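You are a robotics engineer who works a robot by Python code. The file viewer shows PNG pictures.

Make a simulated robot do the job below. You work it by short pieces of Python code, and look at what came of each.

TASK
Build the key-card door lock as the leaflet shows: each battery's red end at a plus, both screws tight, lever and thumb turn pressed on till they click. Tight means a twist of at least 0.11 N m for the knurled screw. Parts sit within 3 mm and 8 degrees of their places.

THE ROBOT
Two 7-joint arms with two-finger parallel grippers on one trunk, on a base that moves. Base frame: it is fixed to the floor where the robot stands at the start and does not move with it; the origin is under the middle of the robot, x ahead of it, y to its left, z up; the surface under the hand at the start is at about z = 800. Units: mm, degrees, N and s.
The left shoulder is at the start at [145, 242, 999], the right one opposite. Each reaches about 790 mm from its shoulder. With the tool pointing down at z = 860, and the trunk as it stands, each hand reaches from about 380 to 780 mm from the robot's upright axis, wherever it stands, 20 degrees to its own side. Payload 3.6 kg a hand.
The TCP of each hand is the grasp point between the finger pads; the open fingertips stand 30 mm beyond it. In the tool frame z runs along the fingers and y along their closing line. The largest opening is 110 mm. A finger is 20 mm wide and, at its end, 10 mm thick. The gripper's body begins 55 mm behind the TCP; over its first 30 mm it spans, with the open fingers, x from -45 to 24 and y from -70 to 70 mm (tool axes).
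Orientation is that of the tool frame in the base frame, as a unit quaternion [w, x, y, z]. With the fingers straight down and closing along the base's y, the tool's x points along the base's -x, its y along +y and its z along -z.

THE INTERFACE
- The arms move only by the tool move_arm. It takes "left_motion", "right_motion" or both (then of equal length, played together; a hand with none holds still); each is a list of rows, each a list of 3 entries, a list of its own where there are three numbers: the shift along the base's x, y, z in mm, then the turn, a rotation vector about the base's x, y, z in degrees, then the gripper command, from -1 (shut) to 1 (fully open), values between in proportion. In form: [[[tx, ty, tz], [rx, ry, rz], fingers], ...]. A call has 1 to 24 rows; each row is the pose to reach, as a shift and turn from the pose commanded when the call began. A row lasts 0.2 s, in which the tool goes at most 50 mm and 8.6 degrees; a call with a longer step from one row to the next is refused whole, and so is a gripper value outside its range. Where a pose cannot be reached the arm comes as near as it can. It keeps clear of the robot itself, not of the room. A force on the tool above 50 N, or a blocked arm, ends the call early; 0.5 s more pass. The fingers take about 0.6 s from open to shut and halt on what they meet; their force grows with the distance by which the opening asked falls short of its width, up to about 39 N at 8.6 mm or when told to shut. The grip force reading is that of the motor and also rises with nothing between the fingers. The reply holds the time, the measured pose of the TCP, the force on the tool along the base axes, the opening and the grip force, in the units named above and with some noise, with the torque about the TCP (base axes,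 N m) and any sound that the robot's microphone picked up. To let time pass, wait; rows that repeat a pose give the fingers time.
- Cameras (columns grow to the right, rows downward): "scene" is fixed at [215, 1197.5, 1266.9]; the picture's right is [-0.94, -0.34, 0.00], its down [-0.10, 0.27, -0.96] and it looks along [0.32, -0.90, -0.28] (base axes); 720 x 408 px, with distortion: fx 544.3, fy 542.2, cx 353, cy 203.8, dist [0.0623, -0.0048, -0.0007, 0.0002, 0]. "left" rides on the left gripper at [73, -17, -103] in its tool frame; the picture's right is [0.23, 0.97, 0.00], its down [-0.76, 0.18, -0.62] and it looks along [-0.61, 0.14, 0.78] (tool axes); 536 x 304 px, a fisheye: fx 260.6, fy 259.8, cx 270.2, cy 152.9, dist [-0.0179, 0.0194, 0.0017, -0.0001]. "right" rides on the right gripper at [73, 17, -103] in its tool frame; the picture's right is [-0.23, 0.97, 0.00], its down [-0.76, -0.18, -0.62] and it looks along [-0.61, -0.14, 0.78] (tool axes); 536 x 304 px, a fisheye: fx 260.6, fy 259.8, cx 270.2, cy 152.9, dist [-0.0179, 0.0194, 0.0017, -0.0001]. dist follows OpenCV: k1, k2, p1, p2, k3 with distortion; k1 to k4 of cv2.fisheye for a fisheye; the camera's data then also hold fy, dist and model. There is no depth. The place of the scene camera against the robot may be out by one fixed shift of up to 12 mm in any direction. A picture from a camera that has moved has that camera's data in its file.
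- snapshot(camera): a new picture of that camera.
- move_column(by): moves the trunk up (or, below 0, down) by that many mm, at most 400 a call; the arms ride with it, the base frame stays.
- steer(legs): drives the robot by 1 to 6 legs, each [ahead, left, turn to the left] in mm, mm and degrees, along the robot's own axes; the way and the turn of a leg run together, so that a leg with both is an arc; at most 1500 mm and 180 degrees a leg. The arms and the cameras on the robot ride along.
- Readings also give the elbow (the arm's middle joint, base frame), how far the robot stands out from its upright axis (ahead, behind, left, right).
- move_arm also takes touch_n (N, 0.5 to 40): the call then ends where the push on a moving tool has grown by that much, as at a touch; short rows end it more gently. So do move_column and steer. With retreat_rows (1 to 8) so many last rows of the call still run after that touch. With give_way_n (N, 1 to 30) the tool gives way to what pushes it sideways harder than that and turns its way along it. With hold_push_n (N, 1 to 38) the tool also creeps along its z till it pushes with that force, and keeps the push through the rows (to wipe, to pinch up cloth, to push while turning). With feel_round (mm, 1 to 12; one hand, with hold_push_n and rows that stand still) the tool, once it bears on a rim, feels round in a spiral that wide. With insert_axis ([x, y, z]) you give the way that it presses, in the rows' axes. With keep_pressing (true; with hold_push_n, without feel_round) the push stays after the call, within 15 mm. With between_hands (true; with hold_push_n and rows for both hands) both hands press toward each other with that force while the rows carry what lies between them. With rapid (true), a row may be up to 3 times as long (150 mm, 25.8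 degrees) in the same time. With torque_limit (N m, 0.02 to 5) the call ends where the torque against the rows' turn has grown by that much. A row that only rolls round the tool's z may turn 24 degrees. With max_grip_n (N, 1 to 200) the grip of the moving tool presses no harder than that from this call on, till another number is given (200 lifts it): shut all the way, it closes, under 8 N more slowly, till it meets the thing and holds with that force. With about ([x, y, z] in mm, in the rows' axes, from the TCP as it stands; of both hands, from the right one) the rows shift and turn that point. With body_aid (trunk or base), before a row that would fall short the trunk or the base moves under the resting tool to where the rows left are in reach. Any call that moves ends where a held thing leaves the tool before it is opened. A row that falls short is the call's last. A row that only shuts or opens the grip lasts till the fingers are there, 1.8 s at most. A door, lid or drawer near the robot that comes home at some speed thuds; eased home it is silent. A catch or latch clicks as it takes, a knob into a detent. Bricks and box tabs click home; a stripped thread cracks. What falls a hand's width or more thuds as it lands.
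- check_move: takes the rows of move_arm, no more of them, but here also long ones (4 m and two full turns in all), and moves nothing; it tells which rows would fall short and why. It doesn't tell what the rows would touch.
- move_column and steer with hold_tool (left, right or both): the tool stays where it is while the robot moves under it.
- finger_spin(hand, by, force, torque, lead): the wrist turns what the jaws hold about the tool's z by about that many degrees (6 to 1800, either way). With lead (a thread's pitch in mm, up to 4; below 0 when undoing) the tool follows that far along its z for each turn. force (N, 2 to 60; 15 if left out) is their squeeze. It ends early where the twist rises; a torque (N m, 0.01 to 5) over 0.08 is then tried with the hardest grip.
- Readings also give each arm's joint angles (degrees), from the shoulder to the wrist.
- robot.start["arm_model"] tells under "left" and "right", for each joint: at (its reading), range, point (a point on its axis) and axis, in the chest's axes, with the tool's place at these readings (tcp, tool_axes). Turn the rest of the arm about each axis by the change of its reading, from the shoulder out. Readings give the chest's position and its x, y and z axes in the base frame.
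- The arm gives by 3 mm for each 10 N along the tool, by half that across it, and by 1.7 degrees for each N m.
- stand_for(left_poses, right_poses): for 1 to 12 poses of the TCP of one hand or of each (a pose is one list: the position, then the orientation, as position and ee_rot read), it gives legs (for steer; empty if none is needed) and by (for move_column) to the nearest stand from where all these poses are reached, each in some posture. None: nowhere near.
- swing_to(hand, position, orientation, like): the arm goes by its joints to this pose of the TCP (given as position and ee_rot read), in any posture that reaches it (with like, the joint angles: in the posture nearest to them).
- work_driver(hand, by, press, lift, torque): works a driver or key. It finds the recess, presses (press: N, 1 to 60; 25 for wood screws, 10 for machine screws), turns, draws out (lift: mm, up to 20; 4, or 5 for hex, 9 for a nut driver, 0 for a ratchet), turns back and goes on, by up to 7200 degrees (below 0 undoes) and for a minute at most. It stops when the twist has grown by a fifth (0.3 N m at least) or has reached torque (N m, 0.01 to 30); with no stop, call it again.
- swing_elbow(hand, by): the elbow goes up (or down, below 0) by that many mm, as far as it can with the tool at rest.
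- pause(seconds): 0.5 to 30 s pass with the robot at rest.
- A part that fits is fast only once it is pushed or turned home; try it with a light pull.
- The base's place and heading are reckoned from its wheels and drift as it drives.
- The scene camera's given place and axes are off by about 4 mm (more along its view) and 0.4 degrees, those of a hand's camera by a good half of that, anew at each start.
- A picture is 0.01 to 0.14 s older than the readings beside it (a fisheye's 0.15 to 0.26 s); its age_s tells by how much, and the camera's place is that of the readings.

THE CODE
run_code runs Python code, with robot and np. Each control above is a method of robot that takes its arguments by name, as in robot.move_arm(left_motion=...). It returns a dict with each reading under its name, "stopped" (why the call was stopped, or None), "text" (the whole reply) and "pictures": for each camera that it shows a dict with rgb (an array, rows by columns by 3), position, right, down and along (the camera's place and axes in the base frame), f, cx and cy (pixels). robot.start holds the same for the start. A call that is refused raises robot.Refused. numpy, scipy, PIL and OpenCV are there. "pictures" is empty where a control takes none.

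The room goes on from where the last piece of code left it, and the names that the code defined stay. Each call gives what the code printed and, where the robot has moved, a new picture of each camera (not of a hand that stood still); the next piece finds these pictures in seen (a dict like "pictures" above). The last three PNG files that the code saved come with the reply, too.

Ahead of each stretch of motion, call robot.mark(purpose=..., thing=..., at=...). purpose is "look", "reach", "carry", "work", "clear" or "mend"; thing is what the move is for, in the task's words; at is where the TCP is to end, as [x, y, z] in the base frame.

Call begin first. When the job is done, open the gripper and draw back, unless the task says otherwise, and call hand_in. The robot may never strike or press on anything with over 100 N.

Request:
begin()

```text
The code runs in /workdir/runs/start0.
clock: 0.0
left_position: [312.8, 153.9, 1130.1]
left_ee_rot: [-0.001, -0.001, 1.0, -0.002]
left_contact_force: [0.2, 0.1, -0.1]
left_moment: [-0.01, 0.01, 0.02]
left_grip_width: 110.2
left_grasp_force: 0.1
left_joint angles: [154.5, 38.0, -67.5, 115.0, -91.8, 146.6, -142.1]
left_elbow: [326.4, 414.2, 1187.1]
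right_position: [427.3, -95.4, 1062.3]
right_ee_rot: [-0.001, 0.0, 1.0, 0.0]
right_contact_force: [-0.8, 0.0, -0.3]
right_moment: [0.0, 0.02, 0.03]
right_grip_width: 110.0
right_grasp_force: 0.0
right_joint angles: [150.7, 29.4, -87.4, 106.6, -93.2, 124.6, -141.8]
right_elbow: [363.9, -368.9, 1184.1]
trunk travel left (down, up): [-120.0, 643.0]
robot x, y, heading: [3.7, 0.6, 0.1]
stands out: [485.0, 274.0, 483.0, 428.0]
chest position: [127.2, 0.8, 1005.5]
chest axes: [[0.9357, 0.0, -0.3527], [0.0, 1.0, 0.0], [0.3527, 0.0, 0.9357]]
at 0 s; pictures: scene, right, left
```

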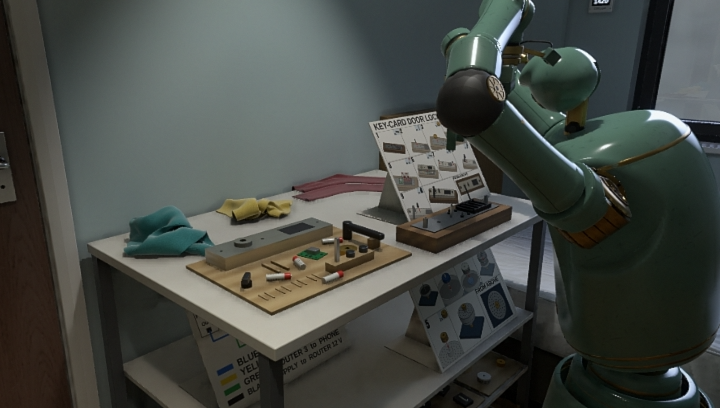

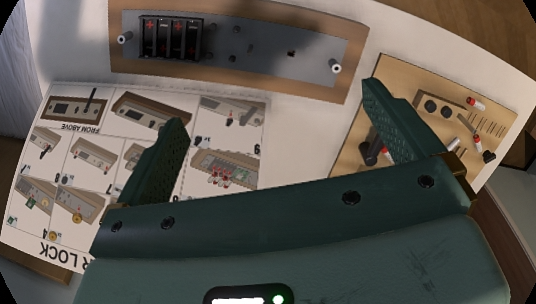

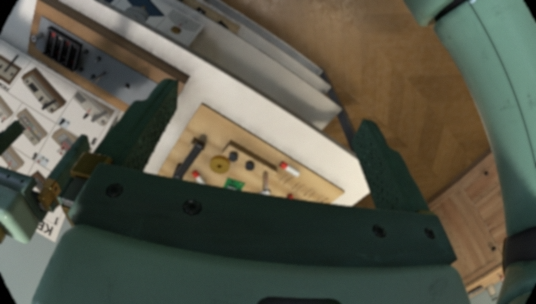

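```python
import cv2, os, json
from PIL import Image
print(os.getcwd(), os.listdir('.'))
S=robot.start
print(S.keys())
for k,p in S['pictures'].items():
    print(k,{a:(b if a!='rgb' else b.shape) for a,b in p.items()})
print(json.dumps(S['arm_model'],default=lambda x:x.tolist()))
def up(p,name,box=None,s=3):
    im=p['rgb'] if isinstance(p,dict) else p
    if box: im=im[box[1]:box[3],box[0]:box[2]]
    im=cv2.resize(im,None,fx=s,fy=s,interpolation=cv2.INTER_CUBIC)
    Image.fromarray(im).save(name)
up(S['pictures']['scene'],'a.png',(350,100,530,260),7)
up(S['pictures']['scene'],'b.png',(170,200,430,330),6)
up(S['pictures']['right'],'c.png',None,3)
```

```text
/workdir/runs/start0 ['now.json', '.link', '.new', '.mark', '.shown', 'printed.txt', 'pics']
dict_keys(['stopped', 'text', 'clock', 'left_position', 'left_ee_rot', 'left_contact_force', 'left_moment', 'left_grip_width', 'left_grasp_force', 'left_joint angles', 'left_elbow', 'right_position', 'right_ee_rot', 'right_contact_force', 'right_moment', 'right_grip_width', 'right_grasp_force', 'right_joint angles', 'right_elbow', 'trunk travel left (down, up)', 'robot x, y, heading', 'stands out', 'chest position', 'chest axes', 'pictures', 'arm_model'])
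scene {'position': array([ 215. , 1197.5, 1266.9]), 'right': array([-0.9411, -0.338 ,  0.    ]), 'down': array([-0.0953,  0.2652, -0.9595]), 'along': array([ 0.3243, -0.903 , -0.2818]), 'f': 544.3, 'cx': 353.0, 'cy': 203.8, 'fy': 542.2, 'dist': array([ 0.0623, -0.0048, -0.0007,  0.0002,  0.    ]), 'model': 'radial', 'age_s': 0.1, 'rgb': (408, 720, 3)}
right {'position': array([ 352.8,  -77.5, 1166.1]), 'right': array([ 0.2269,  0.9739, -0.0011]), 'down': array([ 0.7633, -0.1771,  0.6213]), 'along': array([ 0.6049, -0.1418, -0.7836]), 'f': 260.6, 'cx': 270.2, 'cy': 152.9, 'fy': 259.8, 'dist': array([-0.0179,  0.0194,  0.0017, -0.0001]), 'model': 'fisheye', 'age_s': 0.219, 'rgb': (304, 536, 3)}
left {'position': array([ 239.7,  137. , 1233.5]), 'right': array([-2.302e-01,  9.732e-01, -7.000e-04]), 'down': array([0.7611, 0.1805, 0.6231]), 'along': array([ 0.6064,  0.1429, -0.7822]), 'f': 260.6, 'cx': 270.2, 'cy': 152.9, 'fy': 259.8, 'dist': array([-0.0179,  0.0194,  0.0017, -0.0001]), 'model': 'fisheye', 'age_s': 0.216, 'rgb': (304, 536, 3)}
{"left": {"at": [154.55, 37.99, -67.46, 114.98, -91.78, 146.59, -142.1], "range": [[-66.0, 170.0], [-23.0, 147.0], [-147.0, 147.0], [2.0, 144.0], [-164.0, 164.0], [-164.0, 164.0], [-172.0, 172.0]], "point": [[19.3, 173.7, 0.1], [19.3, 241.7, 0.1], [50.9, 299.3, 66.7], [121.8, 412.5, 242.0], [107.8, 335.0, 298.1], [61.6, 154.9, 359.5], [81.0, 154.8, 308.0]], "axis": [[0.0, -1.0, 0.0], [-0.9032, 0.0, 0.4292], [-0.3383, -0.6154, -0.7119], [0.9355, -0.3021, -0.1833], [0.2356, 0.9198, -0.3138], [0.3206, 0.6849, 0.6543], [-0.3522, 0.0011, 0.9359]], "slides": [false, false, false, false, false, false, false], "tcp": [128.6, 154.7, 181.7], "tool_axes": [[-0.9359, -0.0021, -0.3522], [-0.0016, 1.0, -0.0017], [0.3522, -0.0011, -0.9359]]}, "right":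 {"at": [150.68, 29.39, -87.41, 106.65, -93.21, 124.55, -141.81], "range": [[-66.0, 170.0], [-23.0, 147.0], [-147.0, 147.0], [2.0, 144.0], [-164.0, 164.0], [-164.0, 164.0], [-172.0, 172.0]], "point": [[19.3, -173.7, 0.1], [19.3, -241.7, 0.1], [59.2, -287.7, 71.2], [158.1, -369.5, 250.3], [178.1, -286.1, 294.9], [191.8, -95.3, 336.7], [211.2, -95.3, 285.2]], "axis": [[0.0, -1.0, 0.0], [0.8722, 0.0, -0.4892], [0.4262, -0.4908, 0.7599], [-0.8821, -0.0393, 0.4693], [0.07, 0.9745, 0.2132], [-0.325, 0.6803, -0.6569], [0.3523, -0.0002, -0.9359]], "slides": [false, false, false, false, false, false, false], "tcp": [258.8, -95.3, 158.9], "tool_axes": [[-0.9359, -0.0003, -0.3523], [-0.0002, 1.0, -0.0003], [0.3523, -0.0002, -0.9359]]}}
at 0 s; pictures: a.png, b.png, c.png
```

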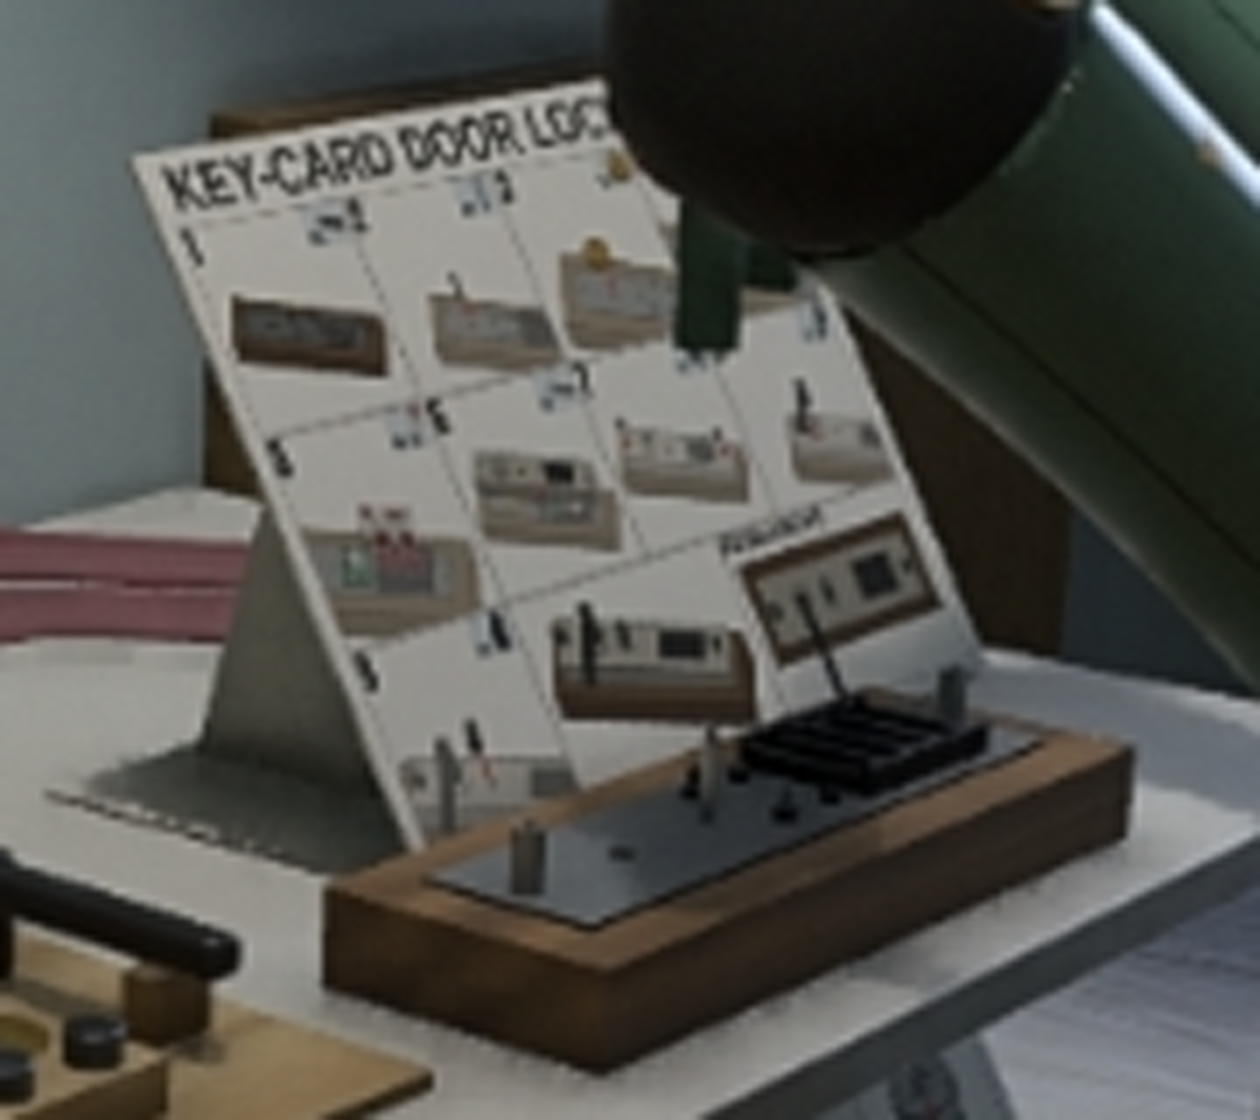

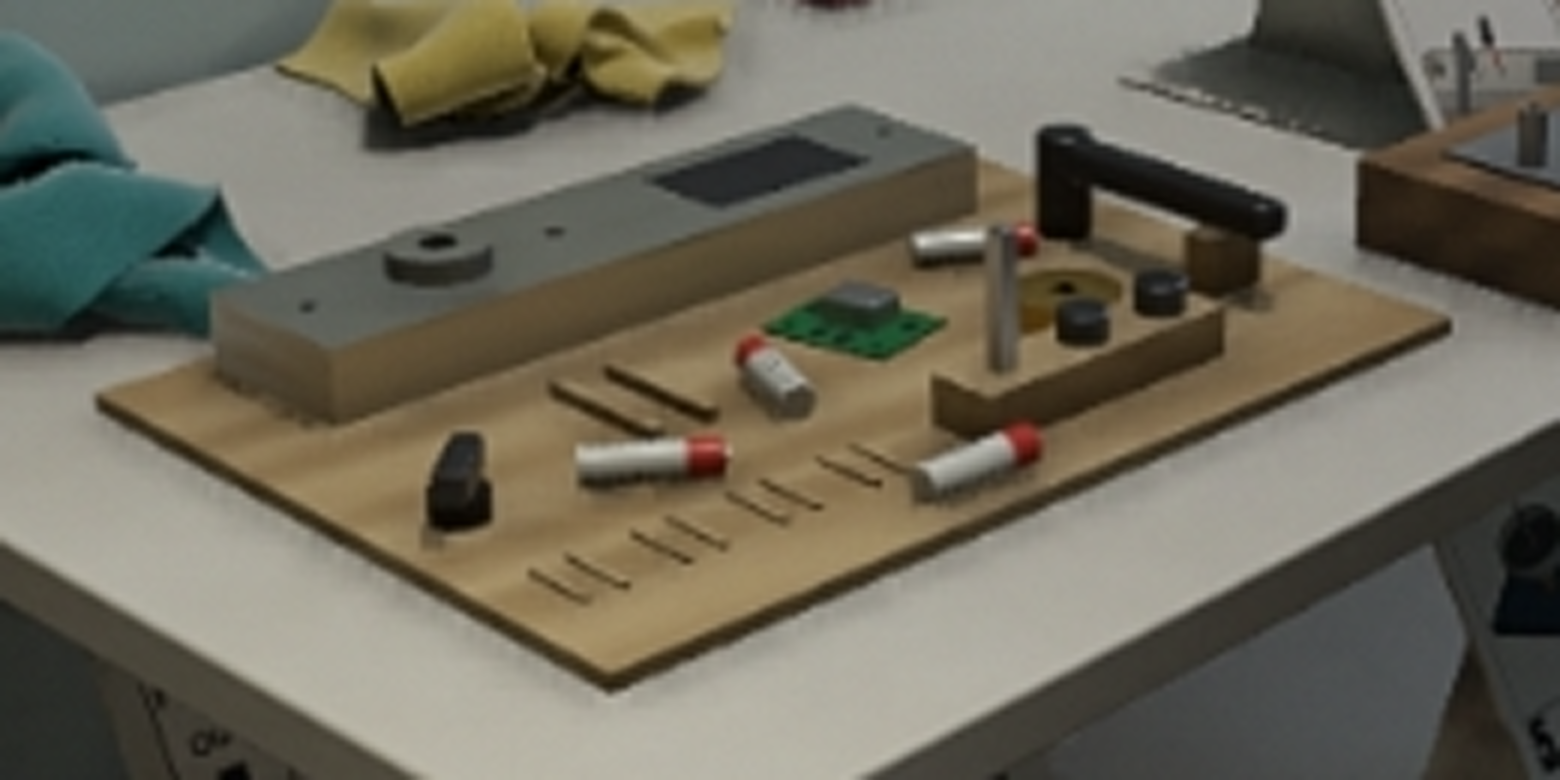

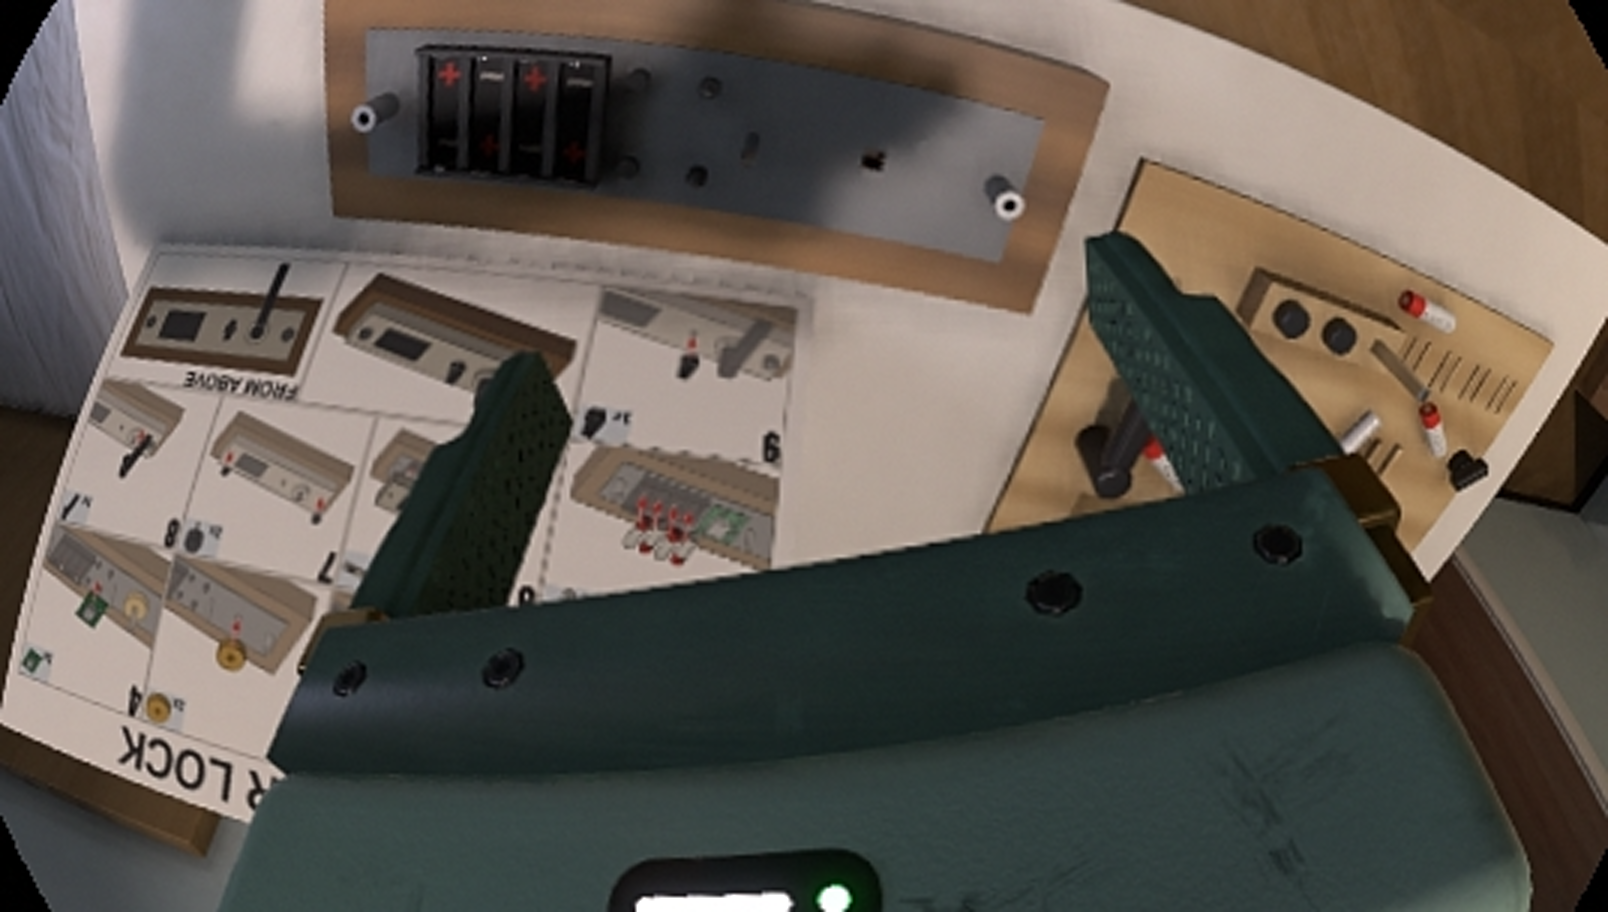

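```python
from scipy.spatial.transform import Rotation as Rot
def camR(p): 
    R=np.array([p['right'],p['down'],p['along']]).T
    u,s,v=np.linalg.svd(R); return u@v
def KK(p): return np.array([[p['f'],0,p['cx']],[0,p['fy'],p['cy']],[0,0,1.]])
def proj(p,X):
    X=np.asarray(X,float); sh=X.shape[:-1]
    c=(X.reshape(-1,3)-p['position'])@camR(p)
    d=p['dist']
    if p['model']=='fisheye':
        r=np.hypot(c[:,0],c[:,1]); th=np.arctan2(r,c[:,2])
        td=th*(1+d[0]*th**2+d[1]*th**4+d[2]*th**6+d[3]*th**8)
        x=c[:,0]/np.maximum(r,1e-9)*td; y=c[:,1]/np.maximum(r,1e-9)*td
    else:
        a=c[:,0]/c[:,2]; b=c[:,1]/c[:,2]; r2=a*a+b*b
        k=1+d[0]*r2+d[1]*r2**2+d[4]*r2**3
        x=a*k+2*d[2]*a*b+d[3]*(r2+2*a*a); y=b*k+d[2]*(r2+2*b*b)+2*d[3]*a*b
    return np.stack([x*p['f']+p['cx'],y*p['fy']+p['cy']],-1).reshape(sh+(2,))
def ray(p,uv):
    uv=np.asarray(uv,float).reshape(-1,2); d=p['dist']
    if p['model']=='fisheye':
        x=(uv[:,0]-p['cx'])/p['f']; y=(uv[:,1]-p['cy'])/p['fy']; td=np.hypot(x,y); th=td.copy()
        for i in range(20): th=td/(1+d[0]*th**2+d[1]*th**4+d[2]*th**6+d[3]*th**8)
        s=np.sin(th)/np.maximum(td,1e-9); c=np.stack([x*s,y*s,np.cos(th)],-1)
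    else:
        n=cv2.undistortPoints(uv.reshape(-1,1,2),KK(p),np.array(d)).reshape(-1,2)
        c=np.c_[n,np.ones(len(n))]; c/=np.linalg.norm(c,axis=1)[:,None]
    return c@camR(p).T
def onz(p,uv,z):
    r=ray(p,uv); t=(z-p['position'][2])/r[:,2]
    return np.squeeze(p['position']+r*t[:,None])
def tri(*obs):
    A=np.zeros((3,3));b=np.zeros(3)
    for p,uv in obs:
        r=ray(p,uv)[0]; M=np.eye(3)-np.outer(r,r); A+=M; b+=M@p['position']
    X=np.linalg.solve(A,b)
    return X,[np.round(proj(p,X)-np.array(uv),1) for p,uv in obs]
def avg(cam,n=6):
    ps=[robot.snapshot(camera=cam)['pictures'][cam] for i in range(n)]
    p=dict(ps[-1]); p['rgbf']=np.mean([q['rgb'].astype(np.float32) for q in ps],0); p['rgb']=np.clip(p['rgbf']+.5,0,255).astype(np.uint8)
    for k in ['position','right','down','along']: p[k]=np.mean([q[k] for q in ps],0)
    return p
def plane(p,o,ex,ey,w,h,s,gam=1):
    u,v=np.meshgrid(np.arange(int(w*s))/s,np.arange(int(h*s))/s)
    X=np.array(o,float)+u[...,None]*np.array(ex,float)+v[...,None]*np.array(ey,float)
    m=proj(p,X).astype(np.float32)
    im=cv2.remap(p.get('rgbf',p['rgb']).astype(np.float32),m[...,0],m[...,1],cv2.INTER_CUBIC)
    return (255*np.clip(im/255,0,1)**gam).astype(np.uint8)
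def top(p,x0,x1,y0,y1,z,s=4,name=None,grid=20,gam=1):
    # up=+x, left=+y
    im=plane(p,[x1,y1,z],[0,-1,0],[-1,0,0],y1-y0,x1-x0,s,gam).copy()
    if grid:
        for x in range(int(np.ceil(x0/grid))*grid,int(x1)+1,grid):
            cv2.putText(im,str(x),(0,int((x1-x)*s)+4),0,.4,(0,255,255),1)
            for y in range(int(np.ceil(y0/grid))*grid,int(y1)+1,grid):
                cv2.drawMarker(im,(int(round((y1-y)*s)),int(round((x1-x)*s))),(0,255,255),0,5,1)
        for y in range(int(np.ceil(y0/grid))*grid,int(y1)+1,grid):
            cv2.putText(im,str(y),(int((y1-y)*s)-12,10),0,.4,(0,255,255),1)
    if name: Image.fromarray(im).save(name)
    return im
np.set_printoptions(precision=2,suppress=True,linewidth=160)
sc0=avg('scene',8); r0=avg('right',8); l0=avg('left',8)
print(sc0['position'],r0['position'],l0['position'])
# leaflet corners
print(tri((sc0,(350+985/7,100+655/7)),(r0,(160/3,247/3))))
# posts
print(tri((sc0,(350+528/7,100+826/7)),(r0,(1009/3-.33,205/3-.33))))
print(tri((sc0,(350+953/7,100+672/7)),(r0,(364/3-.33,118/3-.33))))
# block corners
print(tri((sc0,(350+607/7,100+972/7)),(r0,(1109/3-.33,86/3-.33))))
print(tri((sc0,(350+324/7,100+888/7)),(r0,(1032/3-.33,313/3-.33))))
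# tray corner
print(tri((sc0,(170+1450/6,200+320/6)),(r0,(1143/3-.33,160/3-.33)),(l0,(202,103))))
print(tri((sc0,(170+612/6,200+678/6)),(r0,(1553/3-.33,345/3-.33)),(l0,(345,191))))
up(l0,'a.png',None,3)
up(np.ascontiguousarray(r0['rgb'][70:290,0:290][::-1,::-1]),'b.png',None,5)
```

```text
[ 215.  1197.5 1266.9] [ 352.8  -77.5 1166.1] [ 239.7  137.  1233.5]
(array([ 369.66, -484.01,  819.87]), [array([-1.4,  0. ]), array([-1.2, -1.7])])
(array([471.02, -23.67, 868.88]), [array([-0.3, -0.1]), array([-0.2, -0.6])])
(array([ 360.22, -272.42,  868.38]), [array([-0.8, -0. ]), array([-0.7, -1.3])])
(array([432.49,  32.86, 840.44]), [array([-0.8, -0.3]), array([-0.4, -1.4])])
(array([539.01, -13.47, 841.89]), [array([-0.2, -0.1]), array([-0.1, -0.3])])
(array([482.25,  60.96, 807.58]), [array([-0.5,  0.2]), array([ 1. , -0.3]), array([-1. , -0.4])])
(array([647.81, 421.14, 805.56]), [array([-0.5,  0.3]), array([ 0.8, -0.7]), array([-1. ,  0.2])])
at 0 s; pictures: a.png, b.png
```

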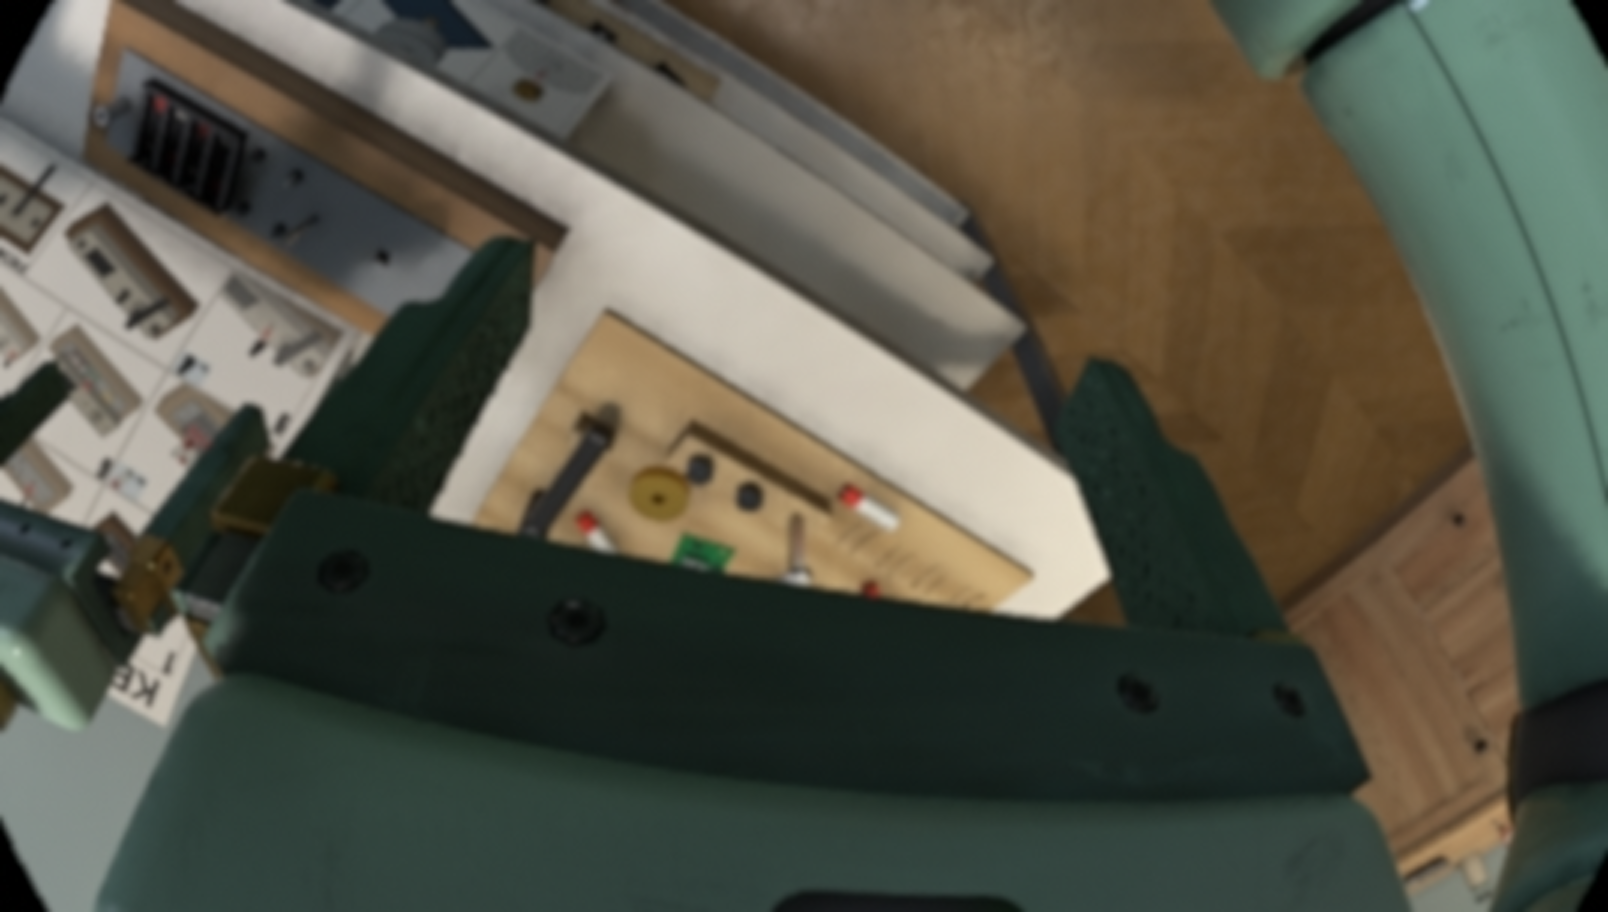

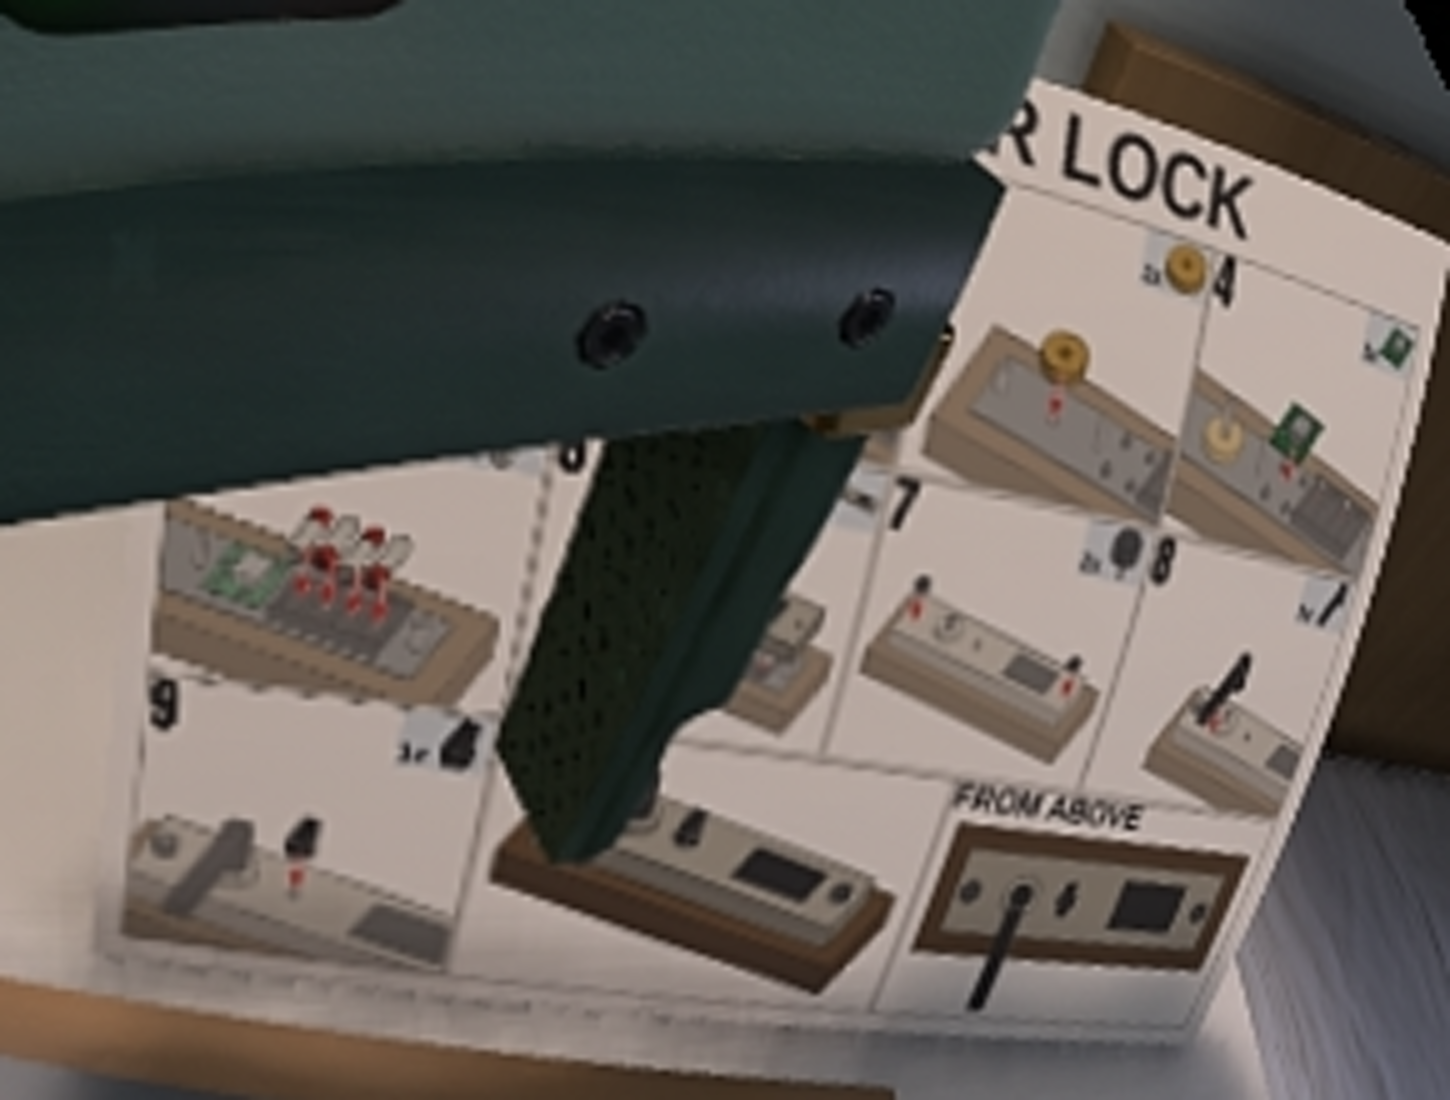

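```python
top(r0,300,580,-340,60,843,4,'a.png',gam=.7)
a=top(sc0,460,900,-40,440,812,3,'b.png',gam=.8)
a=top(r0,460,780,20,440,815,2.2,gam=.8); b=top(l0,460,780,20,440,815,2.2,gam=.8)
Image.fromarray(np.hstack([a,b])).save('c.png')
```

```text
at 0 s; pictures: a.png, b.png, c.png
```

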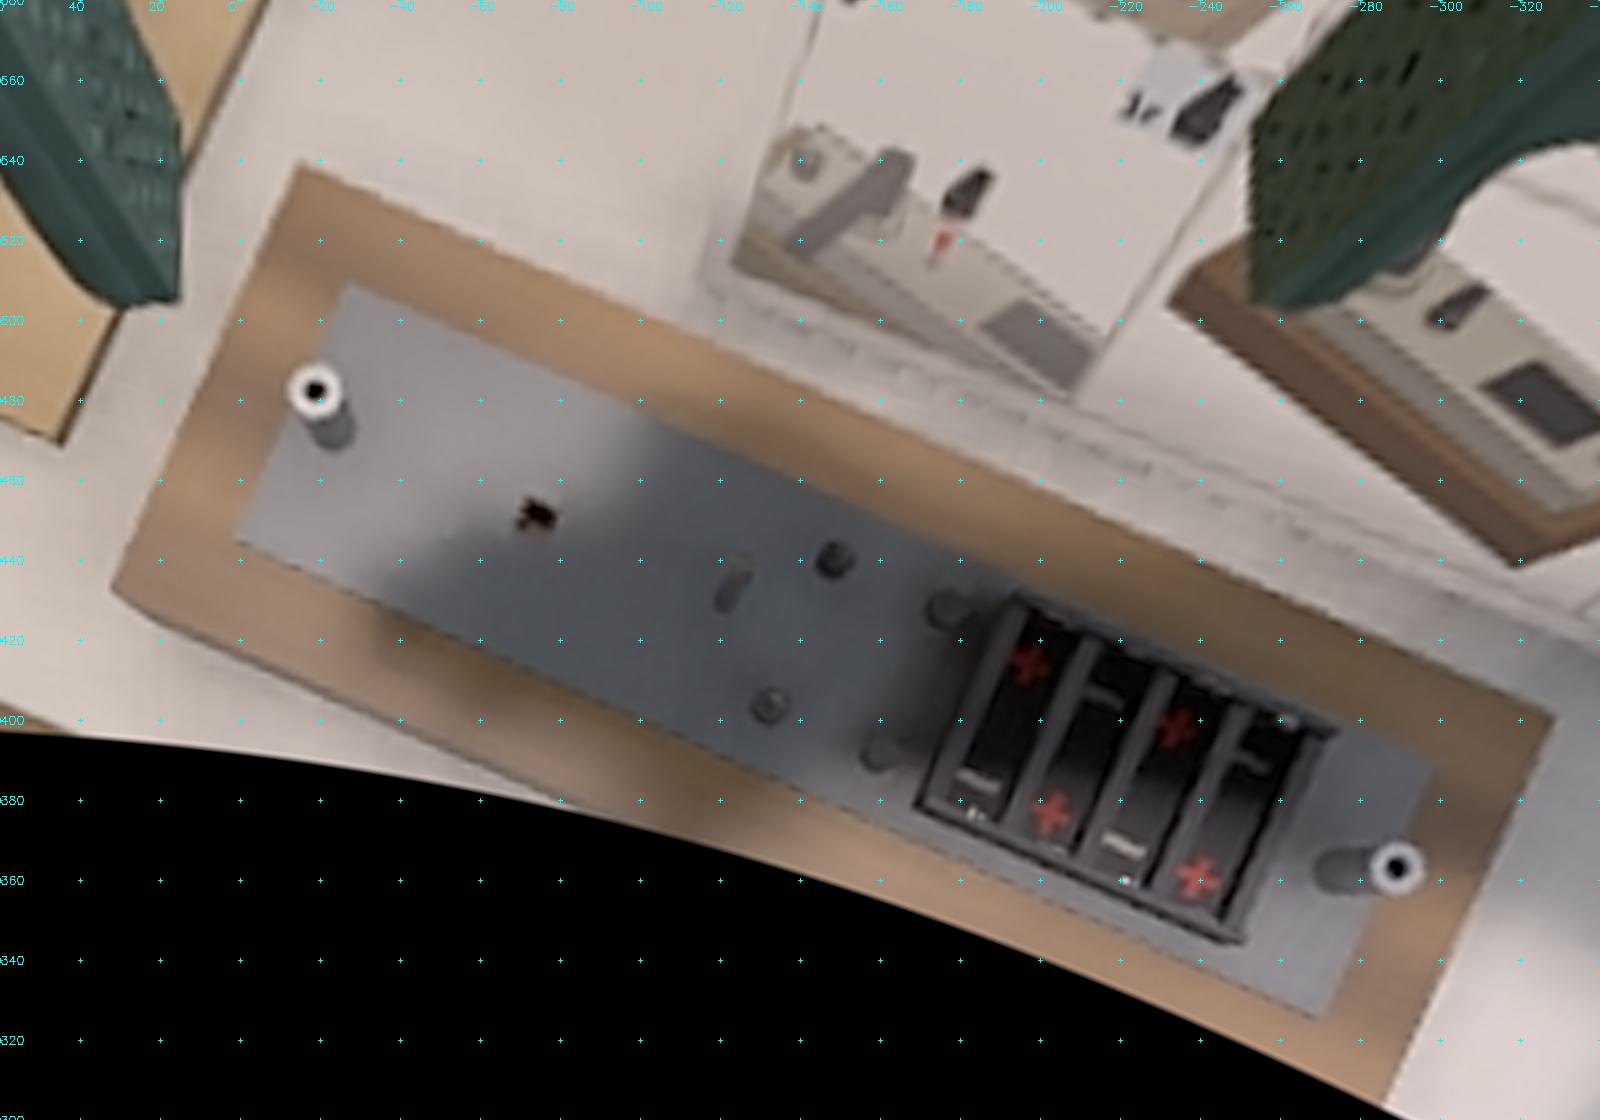

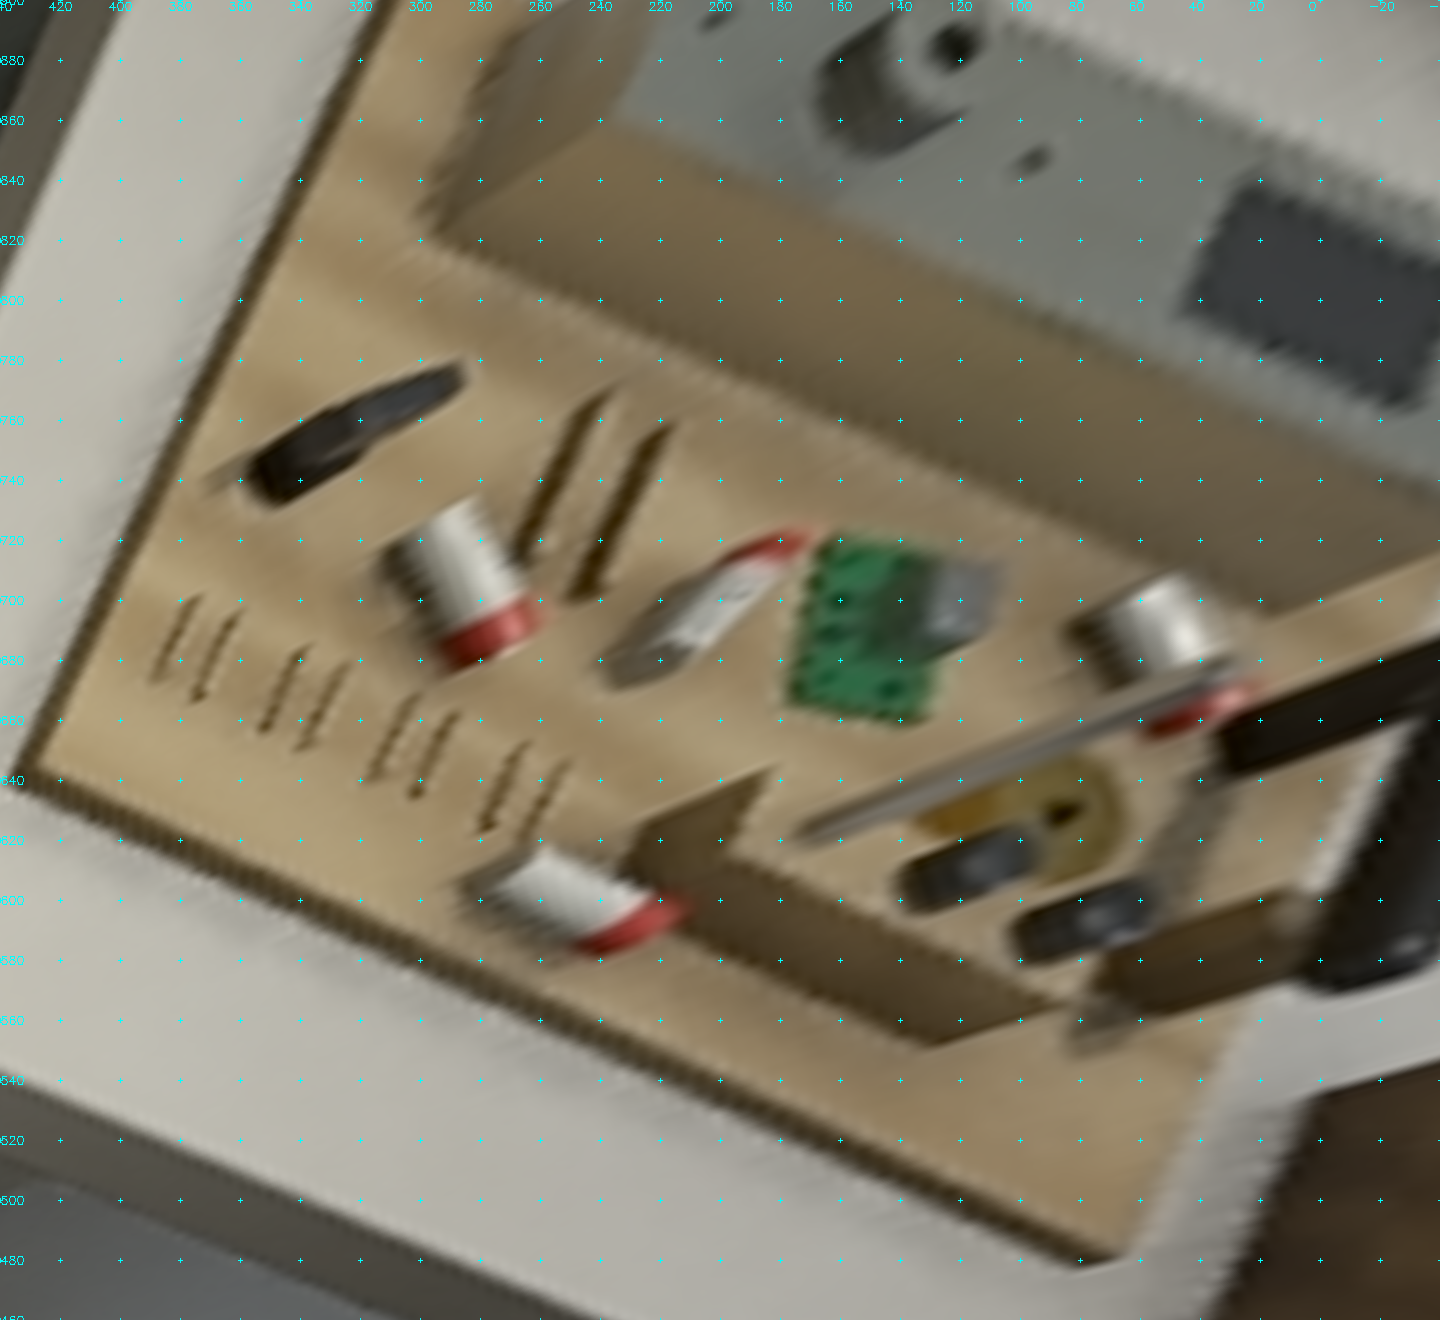

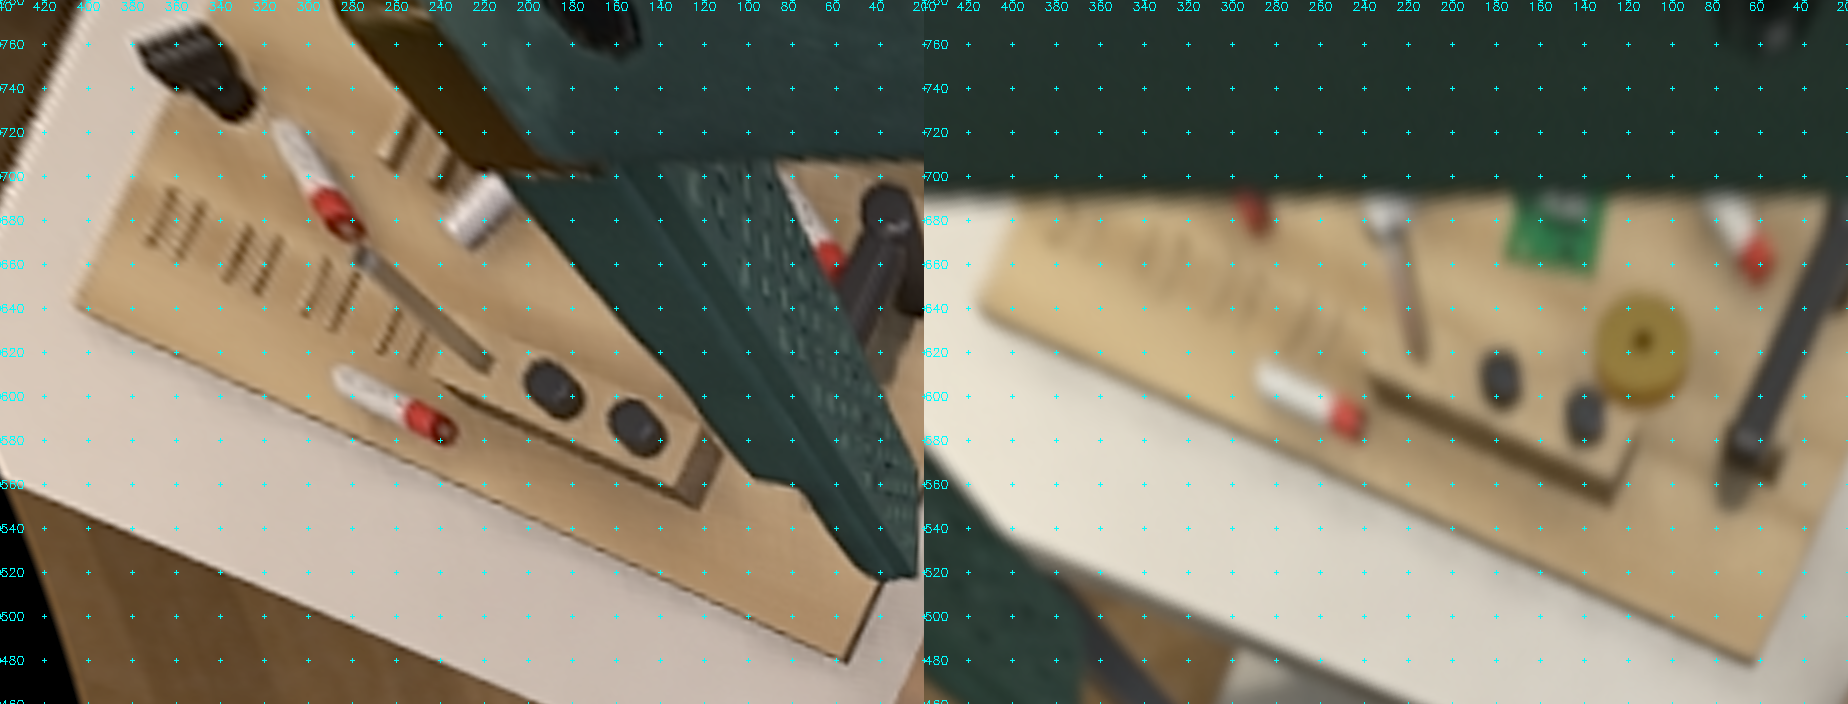

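```python
def Rz(a): return Rot.from_euler('z',a,degrees=True)
R0=Rot.from_matrix(np.diag([-1.,1,-1]))
def Rtool(yaw): return Rz(yaw)*R0
def q2R(q): return Rot.from_quat([q[1],q[2],q[3],q[0]])
def R2q(R): q=R.as_quat(); return [q[3],q[0],q[1],q[2]]
print('spindle top',tri((sc0,(170+1001/6-.4,200+230/6-.4)),(r0,(1424/3-.33,394/3-.33))))
print('spindle foot',tri((sc0,(170+1003/6-.4,200+366/6-.4)),(r0,(1378/3-.33,346/3-.33))))
print('screw1',tri((sc0,(170+1083/6-.4,200+309/6-.4)),(r0,(1340/3-.33,338/3-.33))))
print('screw2',tri((sc0,(170+1161/6-.4,200+279/6-.4)),(r0,(1293/3-.33,321/3-.33))))
print('hub',tri((sc0,(170+1066/6-.4,200+289/6-.4)),(l0,(658/3-.33,498/3-.33))))
print('lever hub',tri((sc0,(170+1063/6-.4,200+133/6-.4)),(r0,(1112/3-.33,482/3-.33))))
print('thumb',tri((sc0,(170+458/6-.4,200+452/6-.4)),(r0,(1470/3-.33,477/3-.33))))
print('cover',onz(sc0,[(170+x/6-.4,200+y/6-.4) for x,y in [(333,424),(214,368),(976,215)]],807))
print('cover',onz(sc0,[(170+x/6-.4,200+y/6-.4) for x,y in [(330,345),(212,294),(976,149),(850,104),(308,305),(554,232),(884,132)]],838))
poses={'spindle':(607,207,890,-24),'hole':(450,-74,910,-24),'hub':(612,112,840,-24),'pcb':(690,150,838,-10),'b1':(600,265,840,-117),'b2':(700,297,840,30),'b3':(695,215,840,-45),'b4':(675,70,840,30),
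 'slot1':(400,-191,880,-24),'slot4':(375,-246,880,-24),'cover':(795,135,850,-114),'coverP':(415,-148,885,-114),'scrA':(471,-24,905,-24),'scrB':(360,-272,905,-24),'lever':(650,25,865,-24),'thumb':(742,343,850,-50)}
cur=np.array(S['right_position']); Rc=q2R(S['right_ee_rot'])
U=np.array([.407,.913,0]);V=np.array([.913,-.407,0])
for u0,hd in [(480,-24),(420,-15)]:
    o=U*u0
    print('stand',o,hd)
    for k,(x,y,z,yaw) in poses.items():
        P=Rz(-hd).apply(np.array([x,y,z])-o); R=Rtool(yaw-hd)
        r=robot.check_move(right_motion=[[list(P-cur),list((R*Rc.inv()).as_rotvec(degrees=True)),1]])
        print(k,P,r['text'][:250].replace('\n',' | '))
```

```text
spindle top (array([605.49, 209.88, 880.53]), [array([0.3, 0.3]), array([0.1, 0.5])])
spindle foot (array([605.22, 209.74, 829.95]), [array([0.3, 0.3]), array([0.1, 0.5])])
screw1 (array([588.89, 171.69, 839.11]), [array([0.5, 0.4]), array([0.2, 0.8])])
screw2 (array([571.68, 135.92, 840.15]), [array([0.4, 0.3]), array([0.2, 0.7])])
hub (array([617.67, 113.97, 822.86]), [array([0.1, 0.1]), array([-0. ,  0.2])])
lever hub (array([650.77,  24.58, 852.38]), [array([0.6, 0.6]), array([0.2, 1.2])])
thumb (array([743.61, 340.87, 830.03]), [array([0.8, 1. ]), array([0.2, 1. ])])
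cover [[829.29 285.18 807.  ]
 [898.62 254.92 807.  ]
 [697.81   6.58 807.  ]]
cover [[826.9  287.25 838.  ]
 [894.2  258.7  838.  ]
 [695.4   11.71 838.  ]
 [769.18 -26.71 838.  ]
 [855.46 256.69 838.  ]
 [810.02 159.1  838.  ]
 [740.05   3.86 838.  ]]
stand [195.36 438.24   0.  ] -24
spindle [470.11 -43.82 890.  ] every row is in reach
hole [ 440.97 -364.38  910.  ] right hand would fall short: row 1 (row 1: joint 1, 7 at its end (1 is at the shoulder); short by 15.0 mm and 0.0 degrees; another posture of the arm reaches the last pose; with body_aid the robot looks for a place from which the rows are in reach)
hub [ 513.31 -128.57  840.  ] every row is in reach
pcb [569.11 -62.13 838.  ] every row is in reach
b1 [440.12   6.32 840.  ] every row is in reach
b2 [518.46  76.23 840.  ] right hand would fall short: row 1 (row 1: joint 7 at its end (1 is at the shoulder); short by 37.0 mm and 7.0 degrees; another posture of the arm reaches the last pose; with body_aid the robot looks for a place from which the rows are in reach)
b3 [547.24  -0.72 840.  ] every row is in reach
b4 [ 587.95 -141.32  840.  ] right hand would fall short: row 1 (row 1: joint 7 at its end (1 is at the shoulder); short by 120.0 mm and 24.0 degrees; another posture of the arm reaches the last pose; with body_aid the robot looks for a place from which the rows are in reach)
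slot1 [ 442.88 -491.6   880.  ] right hand would fall short: row 1 (row 1: joint 1, 7 at its end (1 is at the shoulder); short by 175.0 mm and 0.0 degrees; another posture of the arm reaches the last pose; with body_aid the robot looks for a place from which the rows are in reach)
slot4 [ 442.41 -552.02  880.  ] right hand would fall short: row 1 (row 1: joint 1, 7 at its end (1 is at the shoulder); short by 245.0 mm and 0.0 degrees; another posture of the arm reaches the last pose; with body_aid the robot looks for a place from which the rows are in reach)
cover [671.14 -33.13 850.  ] every row is in reach
coverP [ 439.1  -446.22  885.  ] every row is in reach
scrA [ 439.82 -310.16  905.  ] every row is in reach
scrB [ 439.29 -581.87  905.  ] right hand would fall short: row 1 (row 1: joint 1, 7 at its end (1 is at the shoulder); short by 281.0 mm and 0.0 degrees; another posture of the arm reaches the last pose; with body_aid the robot looks for a place from which the rows are in reach)
lever [ 583.41 -192.59  865.  ] every row is in reach
thumb [538.12 135.33 850.  ] every row is in reach
stand [170.94 383.46   0.  ] -15
spindle [466.87 -57.59 890.  ] every row is in reach
hole [ 387.95 -369.65  910.  ] every row is in reach
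hub [ 496.29 -148.06  840.  ] every row is in reach
pcb [561.8  -91.16 838.  ] every row is in reach
b1 [445.1   -3.37 840.  ] every row is in reach
b2 [533.41  53.42 840.  ] every row is in reach
b3 [549.8  -27.08 840.  ] every row is in reach
b4 [ 568.01 -172.32  840.  ] right hand would fall short: row 1 (row 1: joint 7 at its end (1 is at the shoulder); short by 92.0 mm and 16.0 degrees; another posture of the arm reaches the last pose; with body_aid the robot looks for a place from which the rows are in reach)
slot1 [ 369.94 -495.6   880.  ] right hand would fall short: row 1 (row 1: joint 1, 7 at its end (1 is at the shoulder); short by 162.0 mm and 3.0 degrees; another posture of the arm reaches the last pose; with body_aid the robot looks for a place from which the rows are in reach)
slot4 [ 360.02 -555.2   880.  ] right hand would fall short: row 1 (row 1: joint 1, 7 at its end (1 is at the shoulder); short by 234.0 mm and 4.0 degrees; another posture of the arm reaches the last pose; with body_aid the robot looks for a place from which the rows are in reach)
cover [667.1  -78.48 850.  ] every row is in reach
coverP [ 373.3  -450.18  885.  ] every row is in reach
scrA [ 395.29 -315.91  905.  ] every row is in reach
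scrB [ 352.26 -584.19  905.  ] right hand would fall short: row 1 (row 1: joint 1, 7 at its end (1 is at the shoulder); short by 269.0 mm and 4.0 degrees; another posture of the arm reaches the last pose; with body_aid the robot looks for a place from which the rows are in reach)
lever [ 555.51 -222.26  865.  ] every row is in reach
thumb [562.07 108.72 850.  ] every row is in reach
at 0 s; pictures: scene
```

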